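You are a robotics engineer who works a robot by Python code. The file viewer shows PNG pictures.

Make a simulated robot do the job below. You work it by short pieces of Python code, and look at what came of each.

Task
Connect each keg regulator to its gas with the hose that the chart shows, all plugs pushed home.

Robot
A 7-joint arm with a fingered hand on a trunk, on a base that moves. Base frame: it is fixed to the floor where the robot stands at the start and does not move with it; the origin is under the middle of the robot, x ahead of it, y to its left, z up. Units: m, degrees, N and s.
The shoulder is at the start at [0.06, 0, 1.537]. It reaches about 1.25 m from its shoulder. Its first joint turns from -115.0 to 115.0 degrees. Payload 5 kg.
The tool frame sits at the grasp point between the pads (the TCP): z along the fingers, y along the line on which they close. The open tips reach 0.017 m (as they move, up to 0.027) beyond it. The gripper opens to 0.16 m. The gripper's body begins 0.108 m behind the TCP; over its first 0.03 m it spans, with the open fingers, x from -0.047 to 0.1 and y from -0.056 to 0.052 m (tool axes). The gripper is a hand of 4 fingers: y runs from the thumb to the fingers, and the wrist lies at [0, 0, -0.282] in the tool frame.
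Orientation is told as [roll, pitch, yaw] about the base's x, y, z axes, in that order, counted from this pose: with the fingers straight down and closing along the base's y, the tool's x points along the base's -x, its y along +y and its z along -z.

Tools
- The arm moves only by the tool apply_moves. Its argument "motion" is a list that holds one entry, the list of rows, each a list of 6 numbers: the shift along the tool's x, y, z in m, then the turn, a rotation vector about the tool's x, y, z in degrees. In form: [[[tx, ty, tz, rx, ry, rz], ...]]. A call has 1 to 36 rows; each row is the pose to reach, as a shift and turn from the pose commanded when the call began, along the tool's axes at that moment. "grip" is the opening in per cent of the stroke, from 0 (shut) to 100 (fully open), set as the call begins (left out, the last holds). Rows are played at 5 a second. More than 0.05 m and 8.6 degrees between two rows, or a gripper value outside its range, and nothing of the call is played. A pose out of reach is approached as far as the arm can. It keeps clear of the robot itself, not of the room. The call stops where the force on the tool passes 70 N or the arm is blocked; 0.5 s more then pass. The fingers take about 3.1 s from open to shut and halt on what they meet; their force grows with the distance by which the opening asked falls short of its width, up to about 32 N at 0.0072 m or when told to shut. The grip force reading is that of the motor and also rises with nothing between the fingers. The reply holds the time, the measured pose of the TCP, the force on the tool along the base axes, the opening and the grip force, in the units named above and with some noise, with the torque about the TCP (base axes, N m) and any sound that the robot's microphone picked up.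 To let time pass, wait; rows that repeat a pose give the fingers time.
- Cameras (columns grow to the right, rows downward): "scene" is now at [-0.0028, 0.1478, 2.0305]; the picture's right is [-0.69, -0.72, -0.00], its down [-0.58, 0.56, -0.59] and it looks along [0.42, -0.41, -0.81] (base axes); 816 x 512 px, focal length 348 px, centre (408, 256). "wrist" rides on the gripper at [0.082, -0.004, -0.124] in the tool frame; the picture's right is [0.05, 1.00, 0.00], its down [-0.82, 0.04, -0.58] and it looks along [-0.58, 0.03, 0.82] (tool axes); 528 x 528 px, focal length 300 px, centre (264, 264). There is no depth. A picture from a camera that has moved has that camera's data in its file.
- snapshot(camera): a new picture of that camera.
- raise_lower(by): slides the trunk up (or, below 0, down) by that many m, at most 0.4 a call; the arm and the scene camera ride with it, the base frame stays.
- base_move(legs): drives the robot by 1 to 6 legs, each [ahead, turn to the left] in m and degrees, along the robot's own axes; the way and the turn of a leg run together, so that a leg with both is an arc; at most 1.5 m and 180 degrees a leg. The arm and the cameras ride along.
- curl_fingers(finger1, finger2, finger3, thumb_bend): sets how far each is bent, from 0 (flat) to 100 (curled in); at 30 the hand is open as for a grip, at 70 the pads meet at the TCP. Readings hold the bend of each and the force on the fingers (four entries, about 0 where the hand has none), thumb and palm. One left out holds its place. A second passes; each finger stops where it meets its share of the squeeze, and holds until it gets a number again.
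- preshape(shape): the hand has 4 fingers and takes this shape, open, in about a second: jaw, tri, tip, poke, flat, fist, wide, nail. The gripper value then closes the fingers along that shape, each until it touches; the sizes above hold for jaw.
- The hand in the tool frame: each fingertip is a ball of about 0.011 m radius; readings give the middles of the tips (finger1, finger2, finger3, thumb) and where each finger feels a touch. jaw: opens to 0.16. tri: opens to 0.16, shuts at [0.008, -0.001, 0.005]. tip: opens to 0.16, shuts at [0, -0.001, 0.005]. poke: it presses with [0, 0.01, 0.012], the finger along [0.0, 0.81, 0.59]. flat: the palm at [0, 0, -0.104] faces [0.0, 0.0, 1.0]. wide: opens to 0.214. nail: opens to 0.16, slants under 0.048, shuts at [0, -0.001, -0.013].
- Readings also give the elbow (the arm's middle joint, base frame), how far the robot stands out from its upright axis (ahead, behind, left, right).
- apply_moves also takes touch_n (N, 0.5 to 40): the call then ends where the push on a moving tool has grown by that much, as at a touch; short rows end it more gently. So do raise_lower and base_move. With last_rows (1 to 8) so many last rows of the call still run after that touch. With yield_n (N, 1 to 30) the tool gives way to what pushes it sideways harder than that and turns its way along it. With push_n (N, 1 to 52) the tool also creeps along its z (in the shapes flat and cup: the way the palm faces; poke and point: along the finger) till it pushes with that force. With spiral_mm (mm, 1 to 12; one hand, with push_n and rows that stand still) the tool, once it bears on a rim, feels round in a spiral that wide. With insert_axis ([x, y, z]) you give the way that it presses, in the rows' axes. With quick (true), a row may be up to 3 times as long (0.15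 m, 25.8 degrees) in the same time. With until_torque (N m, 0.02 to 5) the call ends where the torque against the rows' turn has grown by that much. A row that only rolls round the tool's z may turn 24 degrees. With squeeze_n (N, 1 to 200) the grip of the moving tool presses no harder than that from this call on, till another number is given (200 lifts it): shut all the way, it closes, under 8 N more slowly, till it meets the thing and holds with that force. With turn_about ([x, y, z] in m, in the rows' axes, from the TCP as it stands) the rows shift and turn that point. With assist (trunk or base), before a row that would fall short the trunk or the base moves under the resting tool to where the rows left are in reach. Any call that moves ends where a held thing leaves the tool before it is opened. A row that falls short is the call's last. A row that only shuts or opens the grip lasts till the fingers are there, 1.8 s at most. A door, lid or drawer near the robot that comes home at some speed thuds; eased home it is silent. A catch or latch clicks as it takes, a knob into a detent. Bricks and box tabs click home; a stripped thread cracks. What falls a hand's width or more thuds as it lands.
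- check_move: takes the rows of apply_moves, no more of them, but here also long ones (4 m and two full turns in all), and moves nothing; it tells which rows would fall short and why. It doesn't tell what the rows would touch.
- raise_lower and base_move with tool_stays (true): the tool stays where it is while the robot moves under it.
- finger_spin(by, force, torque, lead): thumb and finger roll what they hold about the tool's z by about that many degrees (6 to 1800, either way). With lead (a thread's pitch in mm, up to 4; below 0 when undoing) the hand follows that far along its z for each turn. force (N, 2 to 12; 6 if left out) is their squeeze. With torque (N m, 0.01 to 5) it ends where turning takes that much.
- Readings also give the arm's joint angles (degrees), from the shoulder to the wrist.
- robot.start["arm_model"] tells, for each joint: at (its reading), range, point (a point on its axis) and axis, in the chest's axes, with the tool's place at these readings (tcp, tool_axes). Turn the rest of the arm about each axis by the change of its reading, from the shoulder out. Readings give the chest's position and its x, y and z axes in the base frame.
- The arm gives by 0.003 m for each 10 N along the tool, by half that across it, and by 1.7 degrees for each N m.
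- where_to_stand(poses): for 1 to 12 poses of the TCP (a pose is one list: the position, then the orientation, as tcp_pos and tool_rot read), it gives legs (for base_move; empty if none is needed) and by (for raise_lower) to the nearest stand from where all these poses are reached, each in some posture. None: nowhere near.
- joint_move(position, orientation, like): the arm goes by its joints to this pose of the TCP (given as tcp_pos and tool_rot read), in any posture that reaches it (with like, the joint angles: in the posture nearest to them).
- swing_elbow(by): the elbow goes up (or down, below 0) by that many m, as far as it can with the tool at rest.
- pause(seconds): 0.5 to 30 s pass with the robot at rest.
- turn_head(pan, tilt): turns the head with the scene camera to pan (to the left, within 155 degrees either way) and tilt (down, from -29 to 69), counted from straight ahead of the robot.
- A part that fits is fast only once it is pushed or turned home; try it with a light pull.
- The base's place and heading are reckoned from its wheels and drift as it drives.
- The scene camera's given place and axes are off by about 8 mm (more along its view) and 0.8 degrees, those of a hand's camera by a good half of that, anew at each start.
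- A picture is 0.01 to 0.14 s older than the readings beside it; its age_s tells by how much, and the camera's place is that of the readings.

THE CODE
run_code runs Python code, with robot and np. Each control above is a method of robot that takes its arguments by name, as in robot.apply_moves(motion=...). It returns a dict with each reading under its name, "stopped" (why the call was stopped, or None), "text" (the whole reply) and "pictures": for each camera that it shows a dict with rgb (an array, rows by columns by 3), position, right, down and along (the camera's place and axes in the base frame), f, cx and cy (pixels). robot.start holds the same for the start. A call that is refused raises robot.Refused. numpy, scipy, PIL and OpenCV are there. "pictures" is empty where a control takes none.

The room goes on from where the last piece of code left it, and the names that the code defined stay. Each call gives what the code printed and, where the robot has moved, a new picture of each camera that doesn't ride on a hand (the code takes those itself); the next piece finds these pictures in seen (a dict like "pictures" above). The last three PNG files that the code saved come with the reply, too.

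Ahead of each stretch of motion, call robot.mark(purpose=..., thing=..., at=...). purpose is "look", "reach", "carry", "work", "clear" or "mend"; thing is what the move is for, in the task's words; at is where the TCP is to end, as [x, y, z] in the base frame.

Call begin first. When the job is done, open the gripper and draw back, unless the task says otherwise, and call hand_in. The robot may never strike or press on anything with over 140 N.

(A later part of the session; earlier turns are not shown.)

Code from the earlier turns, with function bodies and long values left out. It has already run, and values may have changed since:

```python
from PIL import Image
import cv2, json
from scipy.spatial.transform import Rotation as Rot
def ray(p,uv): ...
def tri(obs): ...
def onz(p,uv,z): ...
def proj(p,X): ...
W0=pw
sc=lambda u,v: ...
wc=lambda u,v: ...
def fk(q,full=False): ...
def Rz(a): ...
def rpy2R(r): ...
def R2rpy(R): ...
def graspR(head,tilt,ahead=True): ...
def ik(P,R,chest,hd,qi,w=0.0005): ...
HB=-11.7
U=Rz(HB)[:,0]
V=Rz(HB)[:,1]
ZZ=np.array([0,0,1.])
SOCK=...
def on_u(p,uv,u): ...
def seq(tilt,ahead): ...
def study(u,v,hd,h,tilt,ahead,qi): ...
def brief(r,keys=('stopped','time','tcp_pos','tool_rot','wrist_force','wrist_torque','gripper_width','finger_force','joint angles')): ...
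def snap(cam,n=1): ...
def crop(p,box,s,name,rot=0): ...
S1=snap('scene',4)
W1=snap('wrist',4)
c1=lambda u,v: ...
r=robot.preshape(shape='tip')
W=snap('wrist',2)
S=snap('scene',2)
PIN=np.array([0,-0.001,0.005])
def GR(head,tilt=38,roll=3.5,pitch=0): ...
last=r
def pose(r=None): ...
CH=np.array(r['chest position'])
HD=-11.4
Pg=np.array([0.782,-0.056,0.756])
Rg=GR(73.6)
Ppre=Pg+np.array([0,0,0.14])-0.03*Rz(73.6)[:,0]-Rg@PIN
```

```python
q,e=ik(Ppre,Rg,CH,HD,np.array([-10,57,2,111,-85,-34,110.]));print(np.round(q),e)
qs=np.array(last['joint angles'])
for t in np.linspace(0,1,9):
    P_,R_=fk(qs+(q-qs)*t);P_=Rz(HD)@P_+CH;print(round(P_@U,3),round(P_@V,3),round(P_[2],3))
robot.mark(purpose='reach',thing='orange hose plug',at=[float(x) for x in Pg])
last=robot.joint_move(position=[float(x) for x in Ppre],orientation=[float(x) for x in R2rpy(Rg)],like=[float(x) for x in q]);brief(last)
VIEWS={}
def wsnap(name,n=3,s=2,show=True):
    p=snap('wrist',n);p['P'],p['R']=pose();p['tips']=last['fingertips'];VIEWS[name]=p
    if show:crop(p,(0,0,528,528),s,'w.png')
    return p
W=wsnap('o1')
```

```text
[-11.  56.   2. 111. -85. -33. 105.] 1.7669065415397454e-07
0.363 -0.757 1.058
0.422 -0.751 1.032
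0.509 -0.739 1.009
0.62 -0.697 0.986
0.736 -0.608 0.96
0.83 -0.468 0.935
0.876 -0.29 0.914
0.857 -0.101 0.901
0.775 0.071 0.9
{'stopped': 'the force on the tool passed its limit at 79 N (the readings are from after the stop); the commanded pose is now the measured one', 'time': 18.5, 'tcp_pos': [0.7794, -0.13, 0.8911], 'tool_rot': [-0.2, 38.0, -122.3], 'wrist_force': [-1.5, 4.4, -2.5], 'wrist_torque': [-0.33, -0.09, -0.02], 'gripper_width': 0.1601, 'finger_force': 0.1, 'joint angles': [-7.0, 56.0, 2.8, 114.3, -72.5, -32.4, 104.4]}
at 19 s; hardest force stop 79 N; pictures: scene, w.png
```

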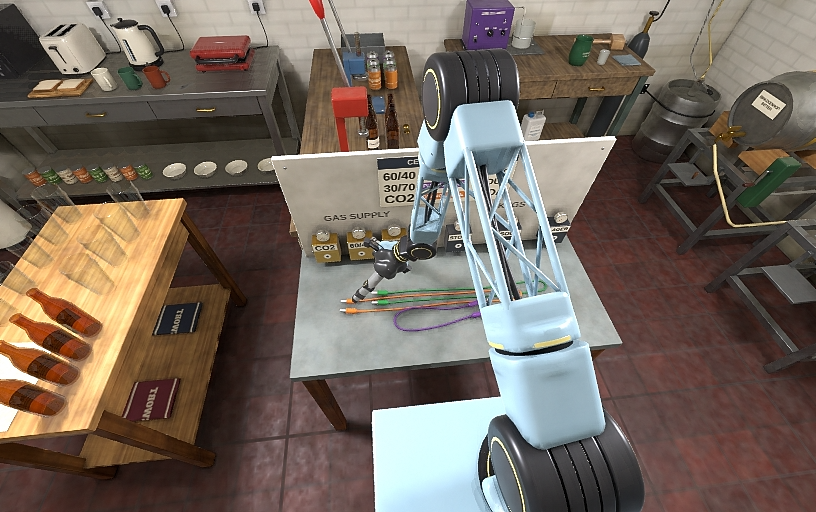

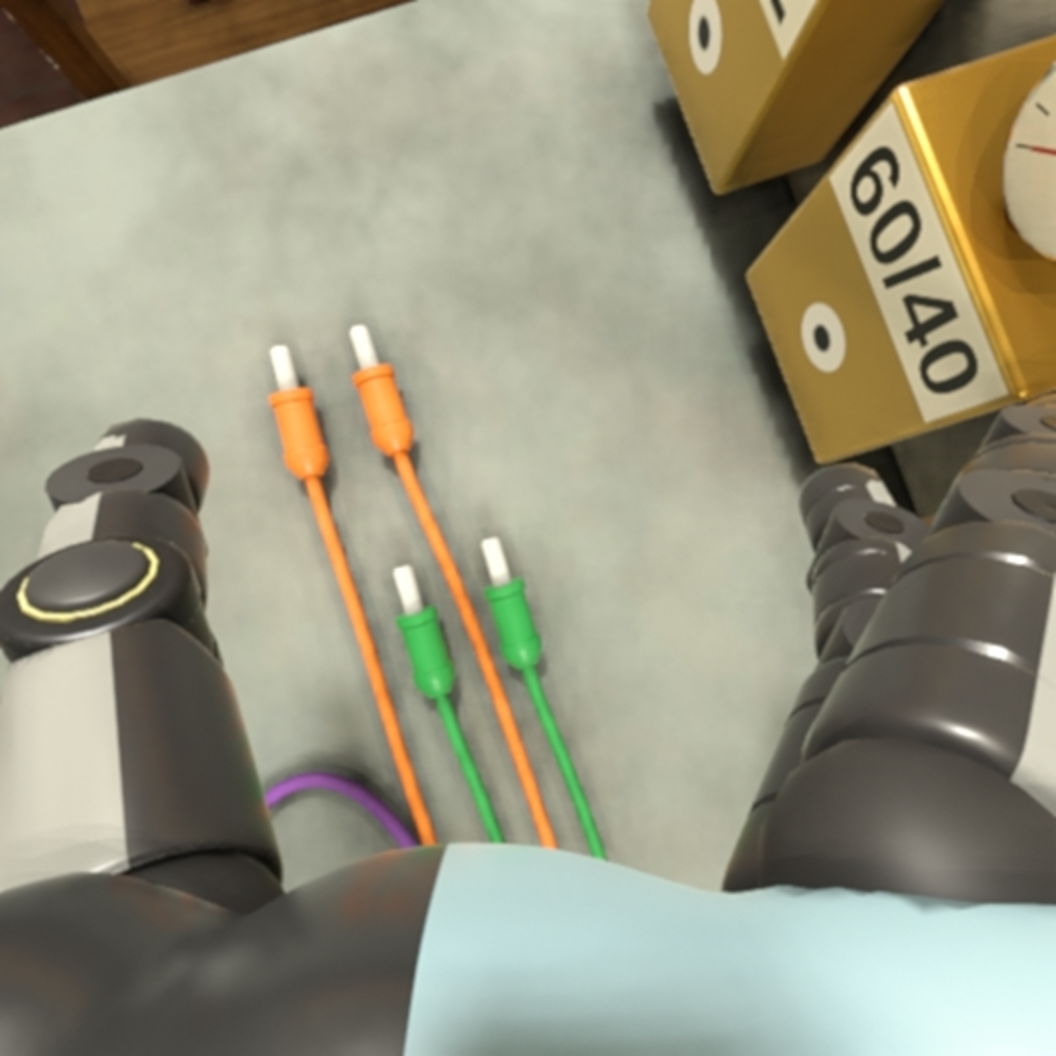

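```python
print(last['text'])
s=robot.snapshot(camera='scene');print(s['text'])
P,R=pose()
for t in last['fingertips']:
    X=P+R@np.array(t);print(X@U,X@V,X[2])
S2=snap('scene',4);crop(S2,(290,200,590,350),6,'a.png')
print({k:v for k,v in S2.items() if k!='rgb'})
crop(W,(120,150,300,360),6,'b.png')
```

```text
time: 18.5
tcp_pos: [0.7794, -0.13, 0.8911]
tool_rot: [-0.2, 38.0, -122.3]
wrist_force: [-1.5, 4.4, -2.5]
wrist_torque: [-0.33, -0.09, -0.02]
gripper_width: 0.1601
finger_force: 0.1
shape: tip
bend: [5.0, 30.0, 1.0, 30.0]
finger forces: [0.1, 0.0, 0.0, 0.0, 0.0, 0.0]
fingertips: [[0.0299, 0.1192, -0.01], [-0.0003, 0.0898, 0.0056], [-0.0295, 0.1239, -0.0136], [0.0005, -0.0935, 0.0036]]
joint angles: [-7.0, 56.0, 2.8, 114.3, -72.5, -32.4, 104.4]
elbow: [0.5658, -0.298, 1.56]
trunk travel left (down, up): [-0.672, 0.318]
robot x, y, heading: [0.0696, -0.2554, -11.5]
stands out: [0.807, 0.31, 0.351, 0.35]
chest position: [0.0715, -0.244, 1.3168]
chest axes: [[0.9805, -0.1966, -0.0001], [0.1966, 0.9804, -0.0094], [0.0019, 0.0092, 1.0]]
head pan, tilt: [-5.0, 52.0]
stops so far: 1, the hardest at 79 N
stopped: the force on the tool passed its limit at 79 N (the readings are from after the stop); the commanded pose is now the measured one
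taken
0.9073928132836395 0.005333754553846687 0.9170604576743998
0.8748057058454909 0.002351738021210026 0.8862554579793237
0.8945588252982045 -0.042204433782439627 0.8833140593170419
0.7028835507410516 0.06591024333725823 0.8888281970323598
{'position': array([ 0.1316, -0.0515,  1.8115]), 'right': array([-0.2811, -0.9596,  0.0093]), 'down': array([-0.7574,  0.2158, -0.6163]), 'along': array([ 0.5894, -0.1803, -0.7875]), 'f': 347.7, 'cx': 408.0, 'cy': 256.0, 'age_s': 0.017}
at 19 s; pictures: a.png, b.png
```

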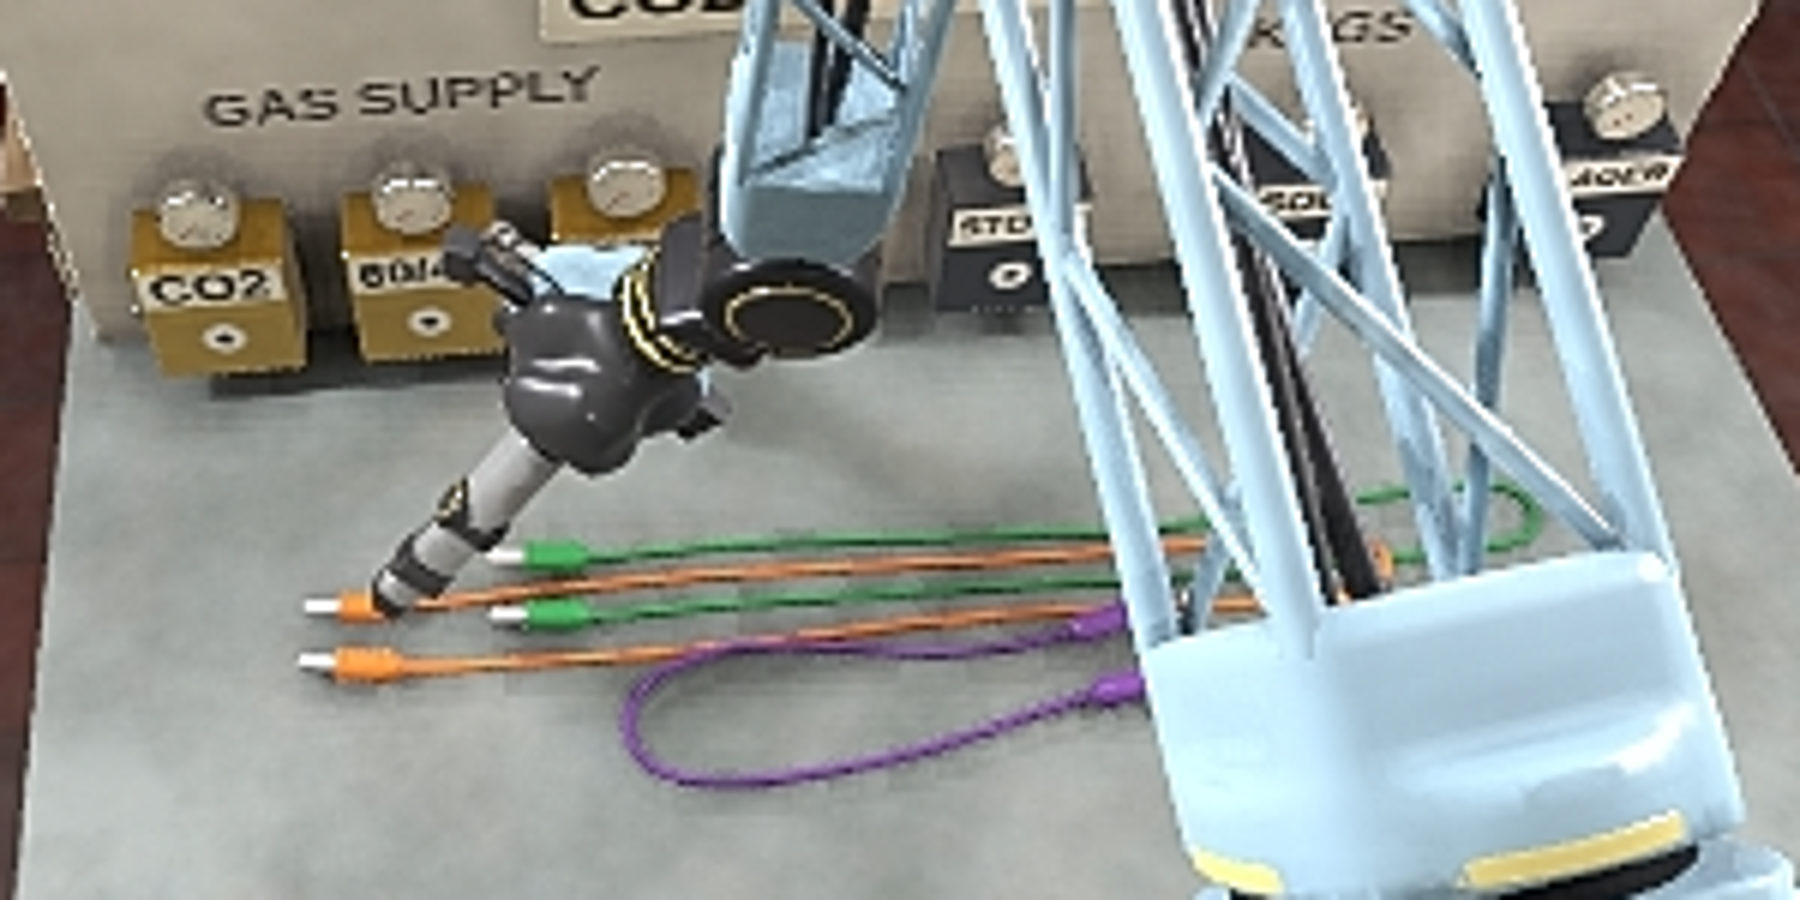

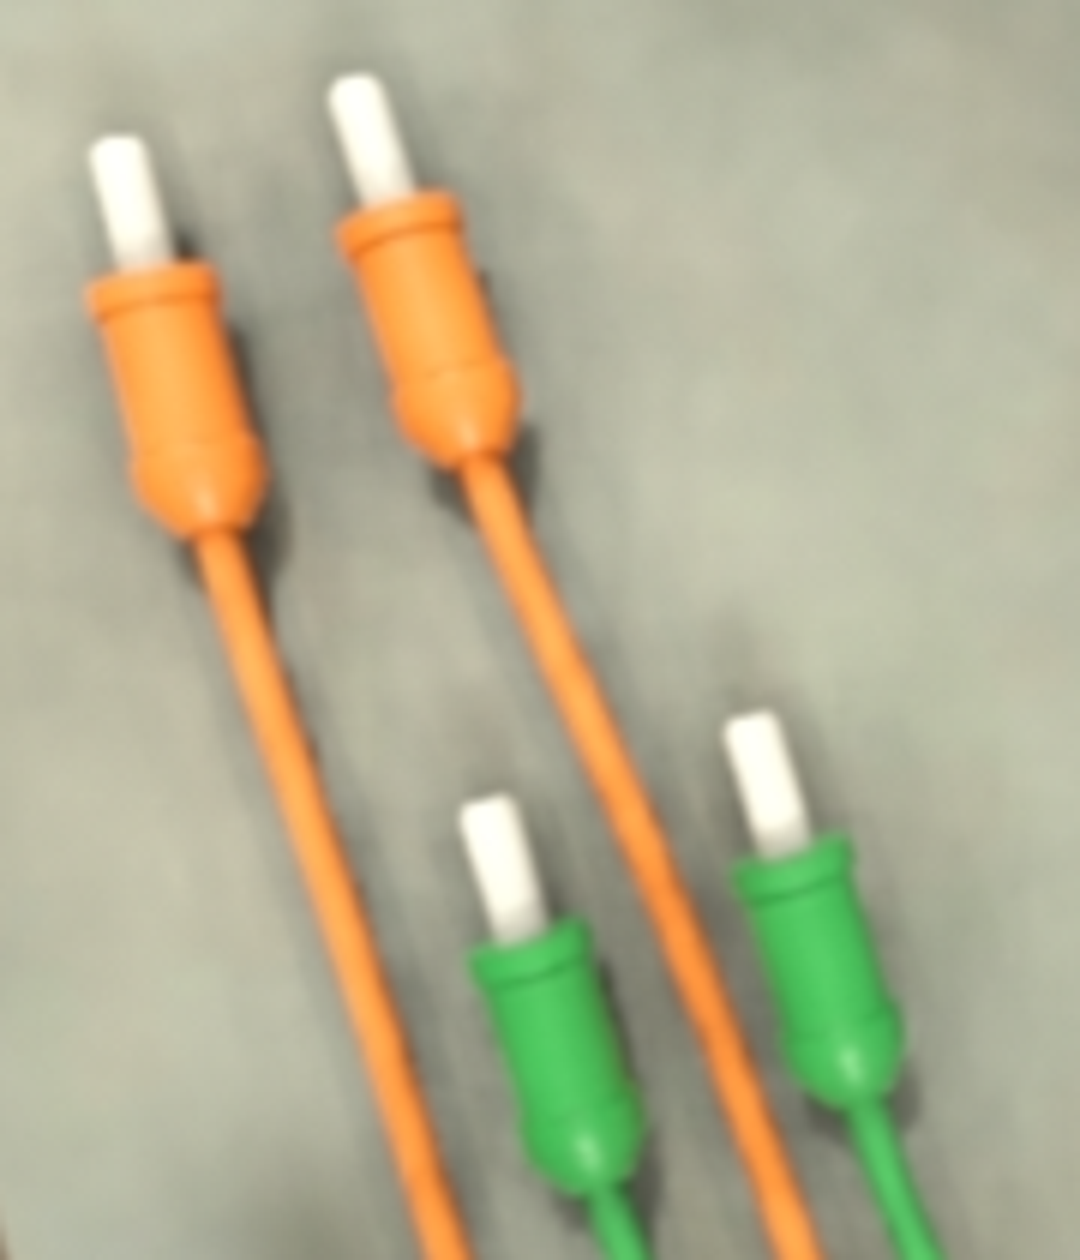

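```python
last=robot.pause(seconds=1.0);print(last['text'])
W=wsnap('o1',4)
print({k:v for k,v in W.items() if k!='rgb'})
crop(W,(120,150,300,360),6,'b.png')
crop(W,(320,0,528,240),5,'a.png')
```

```text
time: 19.5
tcp_pos: [0.7728, -0.1959, 0.8834]
tool_rot: [-0.9, 34.5, -130.8]
wrist_force: [-31.0, 3.2, -5.3]
mean force: [-19.12, 8.83, 1.39]
wrist_torque: [0.22, 0.14, -1.27]
gripper_width: 0.1601
finger_force: 0.1
shape: tip
bend: [17.0, 30.0, 2.0, 30.0]
finger forces: [31.0, 0.0, 0.0, 0.1, 0.1, 0.1]
fingertips: [[0.0301, 0.1075, -0.0008], [-0.0003, 0.0898, 0.0056], [-0.0302, 0.1246, -0.0151], [0.0005, -0.0935, 0.0036]]
touch: [[0.0364, 0.1183, 0.0036], -, -, -]
joint angles: [-5.8, 55.6, 0.7, 115.7, -68.5, -30.0, 105.3]
elbow: [0.5634, -0.3151, 1.5641]
trunk travel left (down, up): [-0.672, 0.318]
robot x, y, heading: [0.0688, -0.2527, -11.8]
stands out: [0.8, 0.31, 0.35, 0.35]
chest position: [0.0683, -0.2547, 1.315]
chest axes: [[0.9785, -0.2063, 0.0013], [0.2063, 0.9785, -0.001], [-0.0011, 0.0012, 1.0]]
head pan, tilt: [-5.0, 52.0]
stops so far: 1, the hardest at 79 N
{'position': array([ 0.7694, -0.1967,  1.0303]), 'right': array([ 0.7897, -0.6134,  0.0168]), 'down': array([-0.6136, -0.7896,  0.0126]), 'along': array([ 0.0055, -0.0204, -0.9998]), 'f': 300.0, 'cx': 264.0, 'cy': 264.0, 'age_s': 0.044, 'P': array([ 0.7728, -0.1959,  0.8834]), 'R': array([[ 0.5385,  0.7627,  0.3582],
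       [ 0.6239, -0.6466,  0.439 ],
       [ 0.5664, -0.0129, -0.824 ]]), 'tips': [[0.0301, 0.1075, -0.0008], [-0.0003, 0.0898, 0.0056], [-0.0302, 0.1246, -0.0151], [0.0005, -0.0935, 0.0036]]}
at 20 s; pictures: scene, w.png, b.png, a.png
```

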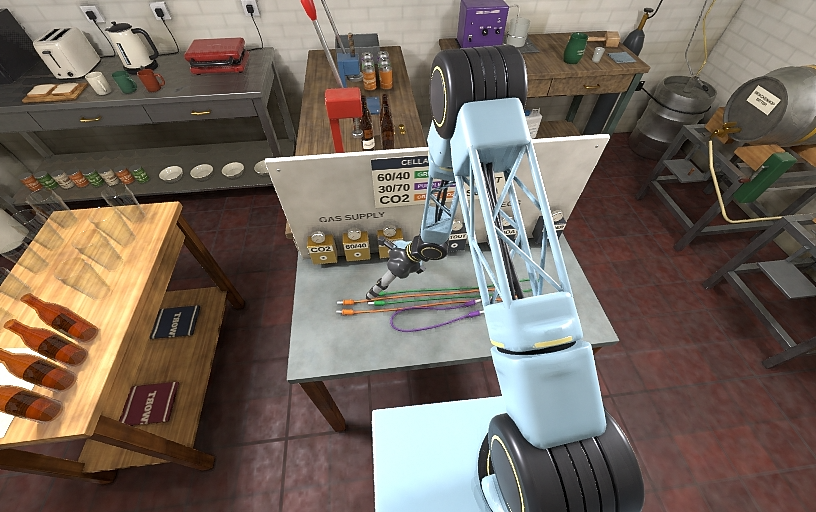

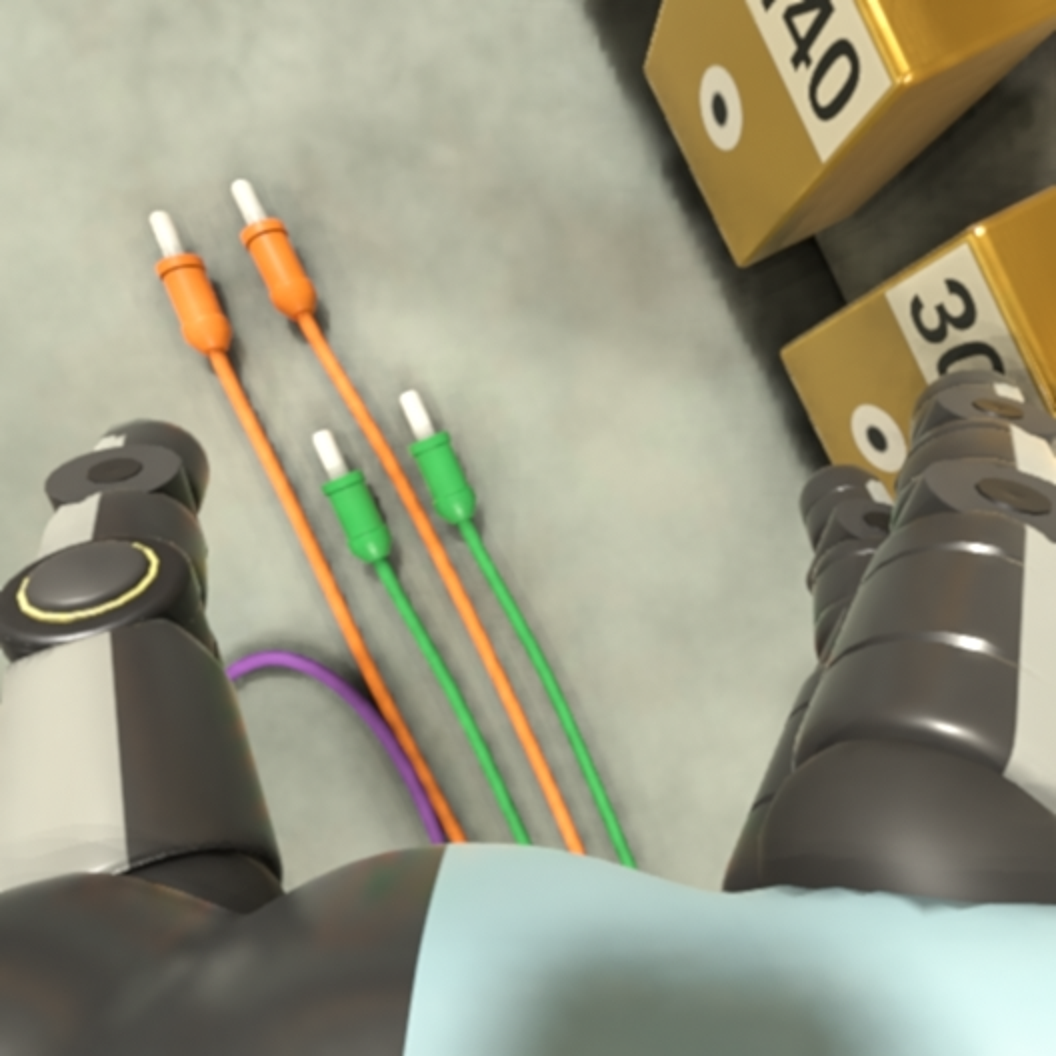

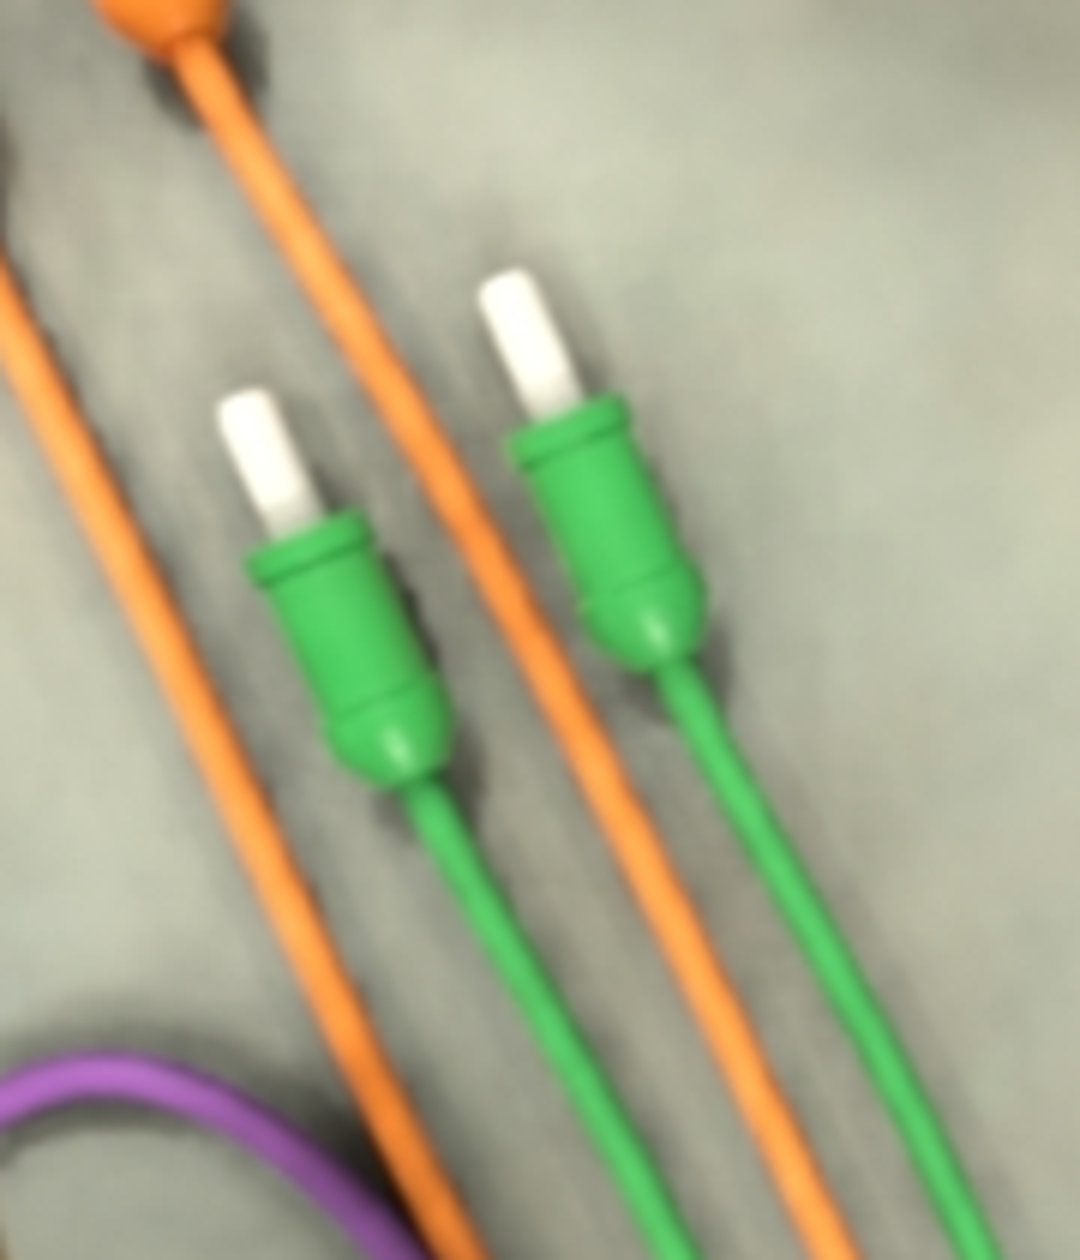

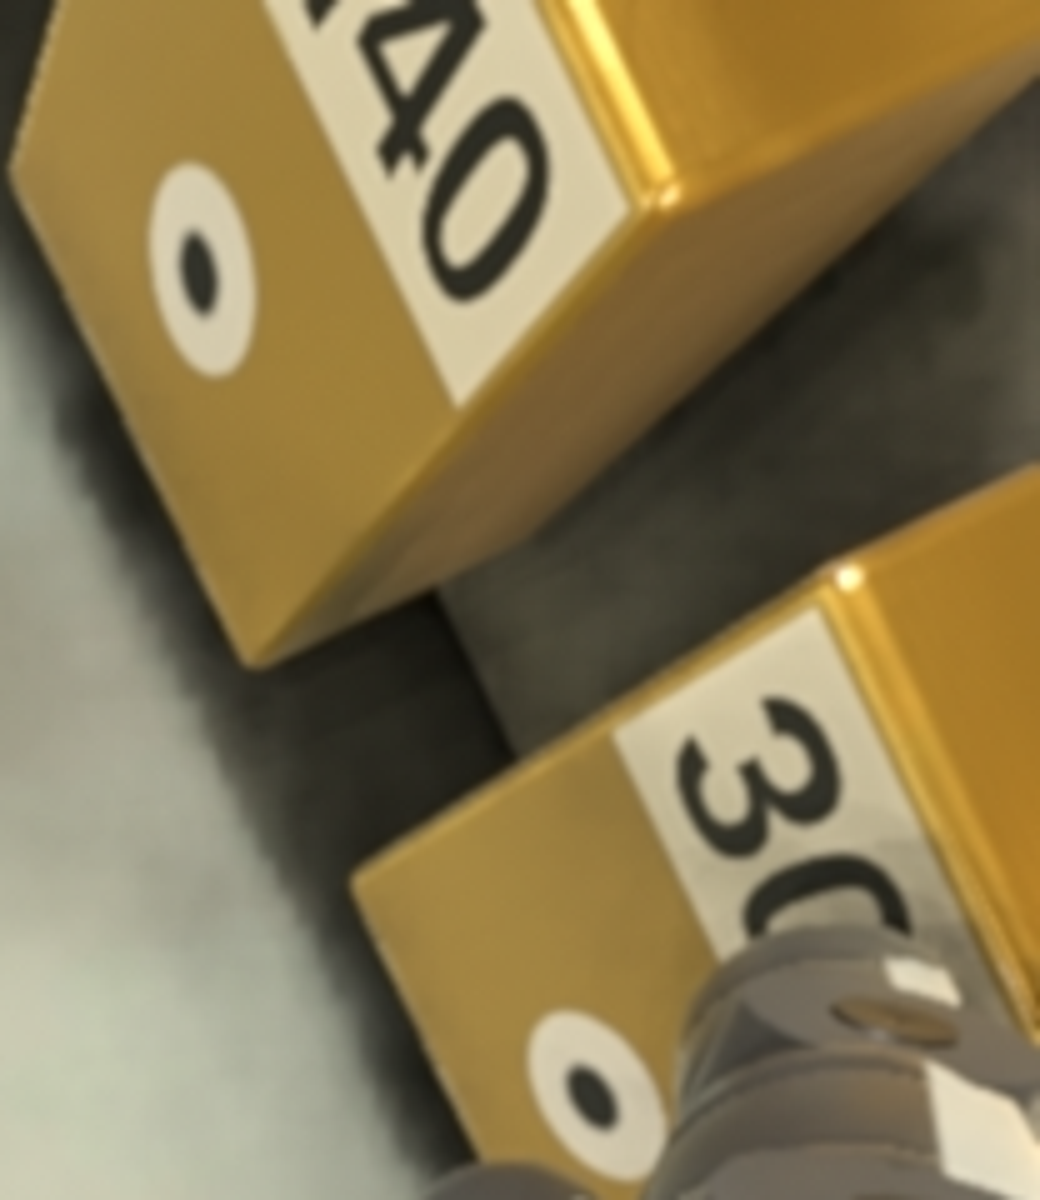

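```python
P,R=pose()
Tc=P+R@np.array([0.0364,0.1183,0.0036]);print('touch',Tc,Tc@U,Tc@V)
uf=Tc@U
for n,uv in [('3070',(320+592/5,1097/5)),('6040',(320+200/5,272/5)),('top corner 3070',(320+850/5,575/5)),('bottom corner 3070',(320+352/5,880/5)),('top corner 6040',(320+668/5,197/5)),('bottom 6040',(320+255/5,668/5)),('bottom 6040 l',(320+10/5,170/5))]:
    X=on_u(W,uv,uf);print(n,X,X@U,X@V)
print('6040 tri',tri([(W,(360,54.4)),(S1,c1(416,325))]),tri([(W,(360,54.4)),(W0,wc(222,280))]))
print('3070 tri',tri([(W,(438.4,219.4)),(S1,c1(617,307))]),tri([(W,(438.4,219.4)),(W0,wc(405,313))]))
print('gfar tip',tri([(W,(120+500/6,150+272/6)),(S1,c1(477,557))]),tri([(W,(120+500/6,150+272/6)),(W0,wc(175,499))]))
print('ofar tip',tri([(W,(119,90.5)),(S1,c1(292,611))]))
print('lager',tri([(W1,(577/2,828/2)),(W0,wc(1430,494))]))
```

```text
touch [ 0.8839 -0.2481  0.8995] 0.9158671003826557 -0.06370192988266896
3070 [ 0.8835 -0.25    0.8266] 0.9158671003826556 -0.0656436151797222
6040 [ 0.9086 -0.1288  0.827 ] 0.9158671003826557 0.0581294055151626
top corner 3070 [ 0.892  -0.2089  0.8957] 0.9158671003826557 -0.023703720846549536
bottom corner 3070 [ 0.8922 -0.2079  0.7941] 0.9158671003826557 -0.0226403600169561
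top corner 6040 [ 0.8997 -0.172   0.8953] 0.9158671003826556 0.014063146972640439
bottom 6040 [ 0.8996 -0.1722  0.7953] 0.9158671003826558 0.013773658849113218
bottom 6040 l [ 0.9173 -0.087   0.7936] 0.9158671003826557 0.10084121455331037
6040 tri (array([ 0.9257, -0.1214,  0.8149]), [0.0076, 0.0076]) (array([ 0.9099, -0.1397,  0.8322]), [0.0104, 0.0104])
3070 tri (array([ 0.8267, -0.2227,  0.927 ]), [0.0011, 0.0011]) (array([ 0.8939, -0.2574,  0.8208]), [0.008, 0.008])
gfar tip (array([ 0.7689, -0.1255,  0.7987]), [0.0061, 0.0061]) (array([ 0.769 , -0.1382,  0.7915]), [0.0091, 0.0091])
ofar tip (array([ 0.7681, -0.0166,  0.7886]), [0.006, 0.006])
lager (array([ 0.7592, -0.8405,  0.8411]), [0.0024, 0.0024])
at 20 s; pictures: none, as the robot has not moved
```

```python
from scipy.spatial.transform import Slerp
UF=0.916;ZT=0.78;ZS=0.83
SV={'co2':0.183,'6040':0.058,'3070':-0.066,'stout':-0.305,'soda':-0.49,'lager':-0.672}
def hand_spheres(w=0.03):
    sp=[]
    for tip,base in [((.0302,.123,-.013),(.03,.04,-.104)),((-.0304,.124,-.013),(-.03,.04,-.104)),((0,w/2+.011,.0065),(0,.04,-.104)),((0,-w/2-.013,.004),(0,-.04,-.104))]:
        for t in np.linspace(0,1,6):sp.append((np.array(tip)*(1-t)+np.array(base)*t,0.011 if t==0 else 0.0145))
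    for x in(-.035,.035):
        for y in(-.04,.04):
            for z in(-.12,-.16):sp.append((np.array([x,y,z]),0.018))
    sp+=[(np.array([.088,0,-.123]),.02),(np.array([0,0,-.22]),.05),(np.array([0,0,-.282]),.07)]
    return sp
def clear(P,R,w=0.03):
    out={}
    for c,rad in hand_spheres(w):
        X=P+R@c;u,v,z=X@U,X@V,X[2]
        ds={'table':z-ZT,'board':UF+0.055-u}
        for k,sv in SV.items():
            ds[k]=min(np.linalg.norm([max(UF-u,0),max(abs(v-sv)-.045,0),max(z-ZS-.07,0)]),np.linalg.norm([max(UF+.008-u,0),max(abs(v-sv)-.027,0),max(z-ZS-.125,0)]))
        for k,d in ds.items():
            kk='table' if k=='table' else 'board/blocks'
            out[kk]=min(out.get(kk,9),d-rad)
    return out
def mkpath(wps,vmax=0.04,wmax=7.5,blend=0.35,ease=True,minrows=2):
    Ps=np.array([w[0] for w in wps]);sl=Slerp(np.arange(len(wps)),Rot.from_matrix([w[1] for w in wps]))
    lin=lambda t:np.array([np.interp(t,np.arange(len(wps)),Ps[:,k]) for k in range(3)])
    ts=np.linspace(0,len(wps)-1,120*(len(wps)-1)+1);D=[];Q=[]
    for t in ts:
        i=int(round(t));X=lin(t);Rr=sl(t)
        if 0<i<len(wps)-1 and abs(t-i)<blend:
            a=(t-i+blend)/(2*blend);X=(1-a)**2*lin(i-blend)+2*a*(1-a)*Ps[i]+a*a*lin(i+blend)
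        D.append(X);Q.append(Rr)
    D=np.array(D);Q=Rot.concatenate(Q)
    ds=np.maximum(np.linalg.norm(np.diff(D,axis=0),axis=1)/vmax,np.degrees((Q[:-1].inv()*Q[1:]).magnitude())/wmax)
    s=np.r_[0,np.cumsum(ds+1e-9)];L=s[-1]
    n=max(minrows,int(np.ceil(L+(1.6 if ease else 0))))
    sp=np.ones(n)
    if ease and n>=4:sp[0]=0.5;sp[-1]=0.3;sp[-2]=0.7
    ss=np.cumsum(sp)/sp.sum()*L
    tt=np.interp(ss,s,ts)
    return [(np.array([np.interp(x,s,D[:,k]) for k in range(3)]),sl(min(t,len(wps)-1)).as_matrix()) for x,t in zip(ss,tt)]
def torows(path,P,R):
    return [[float(x) for x in np.r_[R.T@(p_-P),np.degrees(Rot.from_matrix(R.T@r_).as_rotvec())]] for p_,r_ in path]
def go(wps,dry=False,w=0.03,minclr=0.003,hold=0,start=None,vmax=0.04,wmax=7.5,blend=0.35,ease=True,skip=0,minrows=2,**kw):
    global last
    P,R=start or pose()
    path=mkpath([(P,R)]+list(wps),vmax,wmax,blend,ease,minrows);path+=[path[-1]]*hold
    cl=[clear(p_,r_,w) for p_,r_ in path[skip:]]
    m={k:round(min(c[k] for c in cl),4) for k in cl[0]}
    print(len(path),'rows, clearance',m)
    rows=torows(path,P,R)
    if dry:
        print(robot.check_move(motion=[rows])['text']);return path
    assert m['board/blocks']>minclr,'too close'
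    last=robot.apply_moves(motion=[rows],**kw);brief(last)
    return last
tipo=onz(W,(119,90.5),0.79);rearo=onz(W,(151,157),0.79);d=tipo-rearo
print(tipo,rearo,np.linalg.norm(d),np.degrees(np.arctan2(d[1],d[0])))
ho=np.degrees(np.arctan2(d[1],d[0]));d/=np.linalg.norm(d)
Pg=tipo-0.041*d;Rg=GR(ho)
P,R=pose()
wps=[(P-0.035*U+0.03*V+0.005*ZZ,R),(Pg+0.075*ZZ-Rg@PIN,Rg)]
for p_,r_ in go(wps,dry=True,w=0.1):print(p_,clear(p_,r_,0.1))
```

```text
[ 0.7644 -0.0233  0.79  ] [ 0.752  -0.0797  0.79  ] 0.05772110106936538 77.66087686689208
7 rows, clearance {'table': np.float64(0.071), 'board/blocks': np.float64(0.0093)}
every row is in reach
fingertips at the last pose, as now bent (base frame): [[0.871, -0.069, 0.897], [0.853, -0.085, 0.872], [0.88, -0.127, 0.873], [0.673, -0.051, 0.861]]
[ 0.7617 -0.1815  0.8854] {'table': np.float64(0.0862641683641119), 'board/blocks': np.float64(0.009306234969916442)}
[ 0.7478 -0.152   0.886 ] {'table': np.float64(0.08703466775637315), 'board/blocks': np.float64(0.026698065326873573)}
[ 0.7478 -0.1334  0.8829] {'table': np.float64(0.08530065697865453), 'board/blocks': np.float64(0.029244446831392625)}
[ 0.7504 -0.1112  0.8783] {'table': np.float64(0.08235393653700364), 'board/blocks': np.float64(0.026208344689643007)}
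[ 0.753  -0.0888  0.8737] {'table': np.float64(0.07692312716847739), 'board/blocks': np.float64(0.02752051025049065)}
[ 0.7549 -0.0732  0.8704] {'table': np.float64(0.07278686327100915), 'board/blocks': np.float64(0.028306276849253808)}
[ 0.7557 -0.0665  0.869 ] {'table': np.float64(0.0710015315035444), 'board/blocks': np.float64(0.027623303661614706)}
at 20 s; pictures: scene
```

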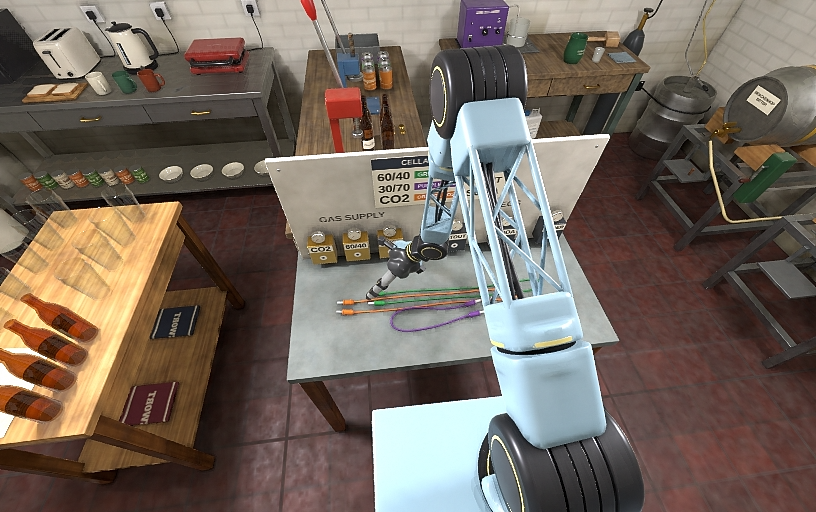

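```python
VIEWS['c0']=VIEWS.pop('o1')
robot.mark(purpose='mend',thing='orange hose plug',at=[float(x) for x in wps[-1][0]])
wps=[(P-0.04*U+0.02*V+0.005*ZZ,R),(Pg+0.075*ZZ-0.004*U-Rg@PIN,Rg)]
go(wps,w=0.1,vmax=0.016,wmax=4,grip=18,minclr=-0.002,hold=1)
print(last['text'])
W=wsnap('o1',4)
```

```text
13 rows, clearance {'table': np.float64(0.071), 'board/blocks': np.float64(0.0033)}
{'stopped': None, 'time': 22.6, 'tcp_pos': [0.76, -0.0723, 0.8691], 'tool_rot': [5.1, 37.9, -97.9], 'wrist_force': [0.0, 0.5, -0.6], 'wrist_torque': [0.03, 0.0, 0.0], 'gripper_width': 0.0295, 'finger_force': 0.2, 'joint angles': [-12.0, 59.2, 3.3, 109.5, -87.2, -33.2, 101.9]}
time: 22.6
tcp_pos: [0.76, -0.0723, 0.8691]
tool_rot: [5.1, 37.9, -97.9]
wrist_force: [0.0, 0.5, -0.6]
wrist_torque: [0.03, 0.0, 0.0]
gripper_width: 0.0295
finger_force: 0.2
shape: tip
bend: [4.0, 63.0, 1.0, 63.0]
finger forces: [0.1, 0.1, 0.0, 0.0, 0.1, 0.0]
fingertips: [[0.0299, 0.1208, -0.0114], [-0.0003, 0.0257, 0.0059], [-0.0302, 0.1246, -0.0151], [0.0001, -0.0286, 0.0042]]
joint angles: [-12.0, 59.2, 3.3, 109.5, -87.2, -33.2, 101.9]
elbow: [0.5792, -0.2654, 1.5345]
joints allow a turn about the tool's z of: [70.0, -280.0]
trunk travel left (down, up): [-0.672, 0.318]
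robot x, y, heading: [0.069, -0.2527, -11.8]
stands out: [0.779, 0.31, 0.358, 0.35]
chest position: [0.0696, -0.2562, 1.3156]
chest axes: [[0.9786, -0.2059, -0.0001], [0.2059, 0.9786, -0.0002], [0.0002, 0.0002, 1.0]]
head pan, tilt: [-5.1, 52.0]
stops so far: 1, the hardest at 79 N
at 23 s; pictures: scene, w.png
```

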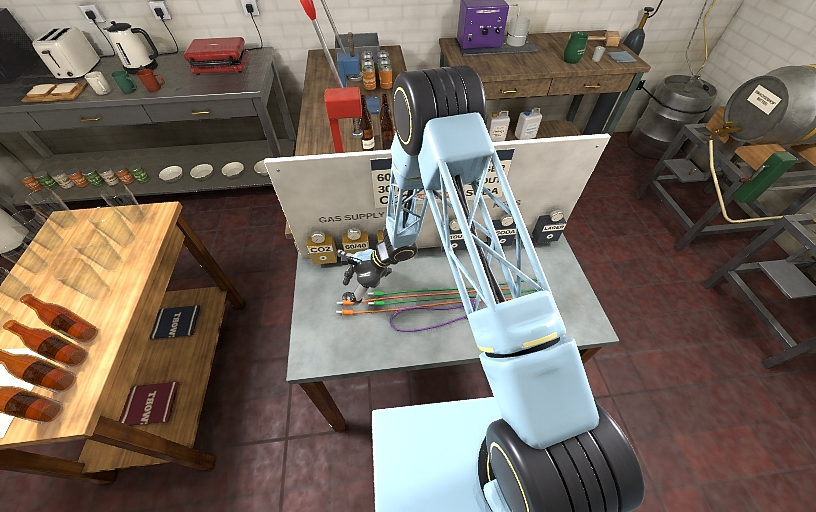

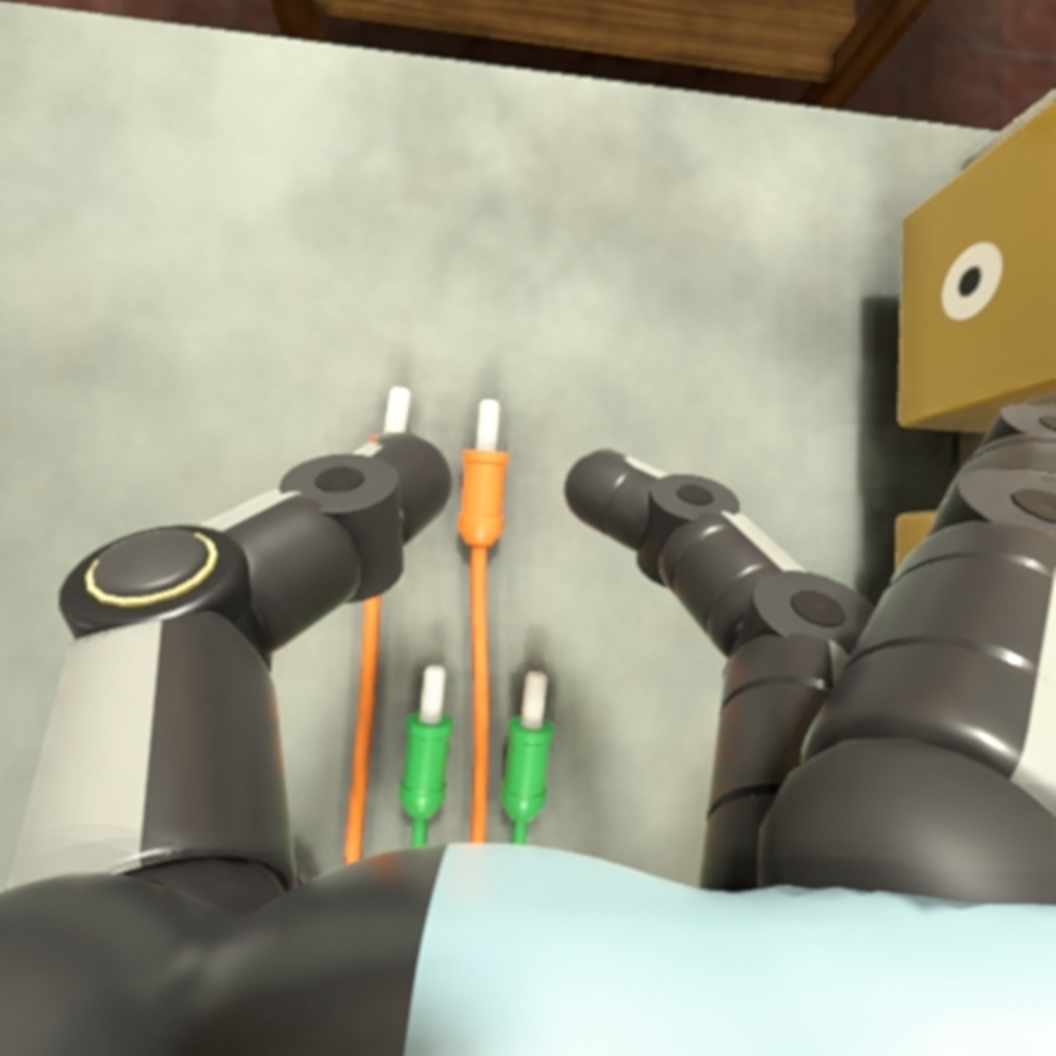

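```python
from PIL import ImageDraw
def gcrop(p,box,s,name,marks=(),step=10):
    im=Image.fromarray(p['rgb']).crop(box);im=im.resize((int(im.width*s),int(im.height*s)),Image.BICUBIC)
    d=ImageDraw.Draw(im)
    for x in range((box[0]//step+1)*step,box[2],step):d.line([((x-box[0])*s,0),((x-box[0])*s,8)],fill=(0,0,255));d.text(((x-box[0])*s+2,8),str(x),fill=(0,0,255))
    for y in range((box[1]//step+1)*step,box[3],step):d.line([(0,(y-box[1])*s),(8,(y-box[1])*s)],fill=(0,0,255));d.text((10,(y-box[1])*s-5),str(y),fill=(0,0,255))
    for m in marks:
        x,y=(m[0]-box[0])*s,(m[1]-box[1])*s
        if len(m)>2:d.ellipse([x-m[2]*s,y-m[2]*s,x+m[2]*s,y+m[2]*s],outline=(255,0,0))
        d.line([(x-4,y),(x+4,y)],fill=(255,0,0));d.line([(x,y-4),(x,y+4)],fill=(255,0,0))
    im.save(name)
def blob(p,uv,kind,rad=16):
    x0,y0=max(int(uv[0])-rad,0),max(int(uv[1])-rad,0)
    a=p['rgb'][y0:int(uv[1])+rad+1,x0:int(uv[0])+rad+1].astype(float)
    if kind=='dark':
        g=a.mean(2);g=-g
        c=g[max(int(uv[1])-y0-2,0):int(uv[1])-y0+3,max(int(uv[0])-x0-2,0):int(uv[0])-x0+3].max();bg=np.percentile(g,8)
    else:
        g=a[...,2];c=g[int(uv[1])-y0-2:int(uv[1])-y0+3,int(uv[0])-x0-2:int(uv[0])-x0+3].max();bg=np.median(g)
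    gg=cv2.resize(g,None,fx=6,fy=6,interpolation=cv2.INTER_CUBIC)
    m=(gg>(c+bg)/2).astype(np.uint8) if kind!='dark' else (gg>c*0.6+bg*0.4).astype(np.uint8)
    n,lab,st,ce=cv2.connectedComponentsWithStats(m)
    dd=np.linalg.norm(ce[1:]/6+[x0,y0]-np.array(uv),axis=1)+1e3*(st[1:,4]<72);i=1+np.argmin(dd)
    return (ce[i]+.5)/6+[x0,y0],st[i,4]/36
gcrop(W,(170,180,340,290),9,'a.png')
gcrop(W,(180,320,300,430),9,'b.png')
for v,l in [('c0',[('ofar',(123,100)),('onear',(83,116)),('gfar',(208,207)),('gnear',(164,227))]),('o1',[('ofar',(244,212)),('onear',(199,204)),('gfar',(267,349)),('gnear',(217,347))])]:
    for n,uv in l:print(v,n,blob(VIEWS[v],uv,'white'))
print(blob(VIEWS['c0'],(360,54),'dark',10),blob(VIEWS['c0'],(438,219),'dark',10),blob(W,(485,140),'dark',10),blob(W1,(288.5,414),'dark',5))
print({k:v for k,v in W.items() if k!='rgb'})
for v in VIEWS.values():
    print(v['R'].T@(v['position']-v['P']),v['R'].T@v['right'],v['R'].T@v['down'],v['R'].T@v['along'])
```

```text
c0 ofar (array([123.1794, 100.1858]), np.float64(174.08333333333334))
c0 onear (array([ 81.8563, 116.0408]), np.float64(168.52777777777777))
c0 gfar (array([207.5986, 206.0859]), np.float64(183.02777777777777))
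c0 gnear (array([163.5121, 225.3691]), np.float64(173.77777777777777))
o1 ofar (array([244.1262, 211.6191]), np.float64(208.02777777777777))
o1 onear (array([198.6939, 204.6489]), np.float64(202.22222222222223))
o1 gfar (array([267.2435, 350.0204]), np.float64(211.52777777777777))
o1 gnear (array([216.6038, 346.2041]), np.float64(225.0))
(array([359.8063,  54.8205]), np.float64(79.02777777777777)) (array([438.4987, 219.5781]), np.float64(77.55555555555556)) (array([484.889 , 140.8625]), np.float64(100.30555555555556)) (array([288.9482, 414.1084]), np.float64(7.194444444444445))
{'position': array([ 0.7427, -0.0786,  1.0168]), 'right': array([ 0.9836, -0.1503,  0.0995]), 'down': array([-0.1469, -0.9883, -0.0405]), 'along': array([ 0.1044,  0.0252, -0.9943]), 'f': 300.0, 'cx': 264.0, 'cy': 264.0, 'age_s': 0.035, 'P': array([ 0.76  , -0.0723,  0.8691]), 'R': array([[ 0.1085,  0.9791,  0.1721],
       [ 0.7816, -0.191 ,  0.5938],
       [ 0.6143,  0.0701, -0.786 ]]), 'tips': [[0.0299, 0.1208, -0.0114], [-0.0003, 0.0257, 0.0059], [-0.0302, 0.1246, -0.0151], [0.0001, -0.0286, 0.0042]]}
[ 0.0809 -0.004  -0.1226] [ 0.0521  0.9987 -0.0003] [-0.8159  0.0424 -0.5768] [-0.5761  0.0303  0.8169]
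[ 0.0839 -0.0054 -0.1228] [0.0503 0.9987 0.0019] [-0.8133  0.0421 -0.5803] [-0.5798  0.0277  0.8144]
at 23 s; pictures: a.png, b.png
```

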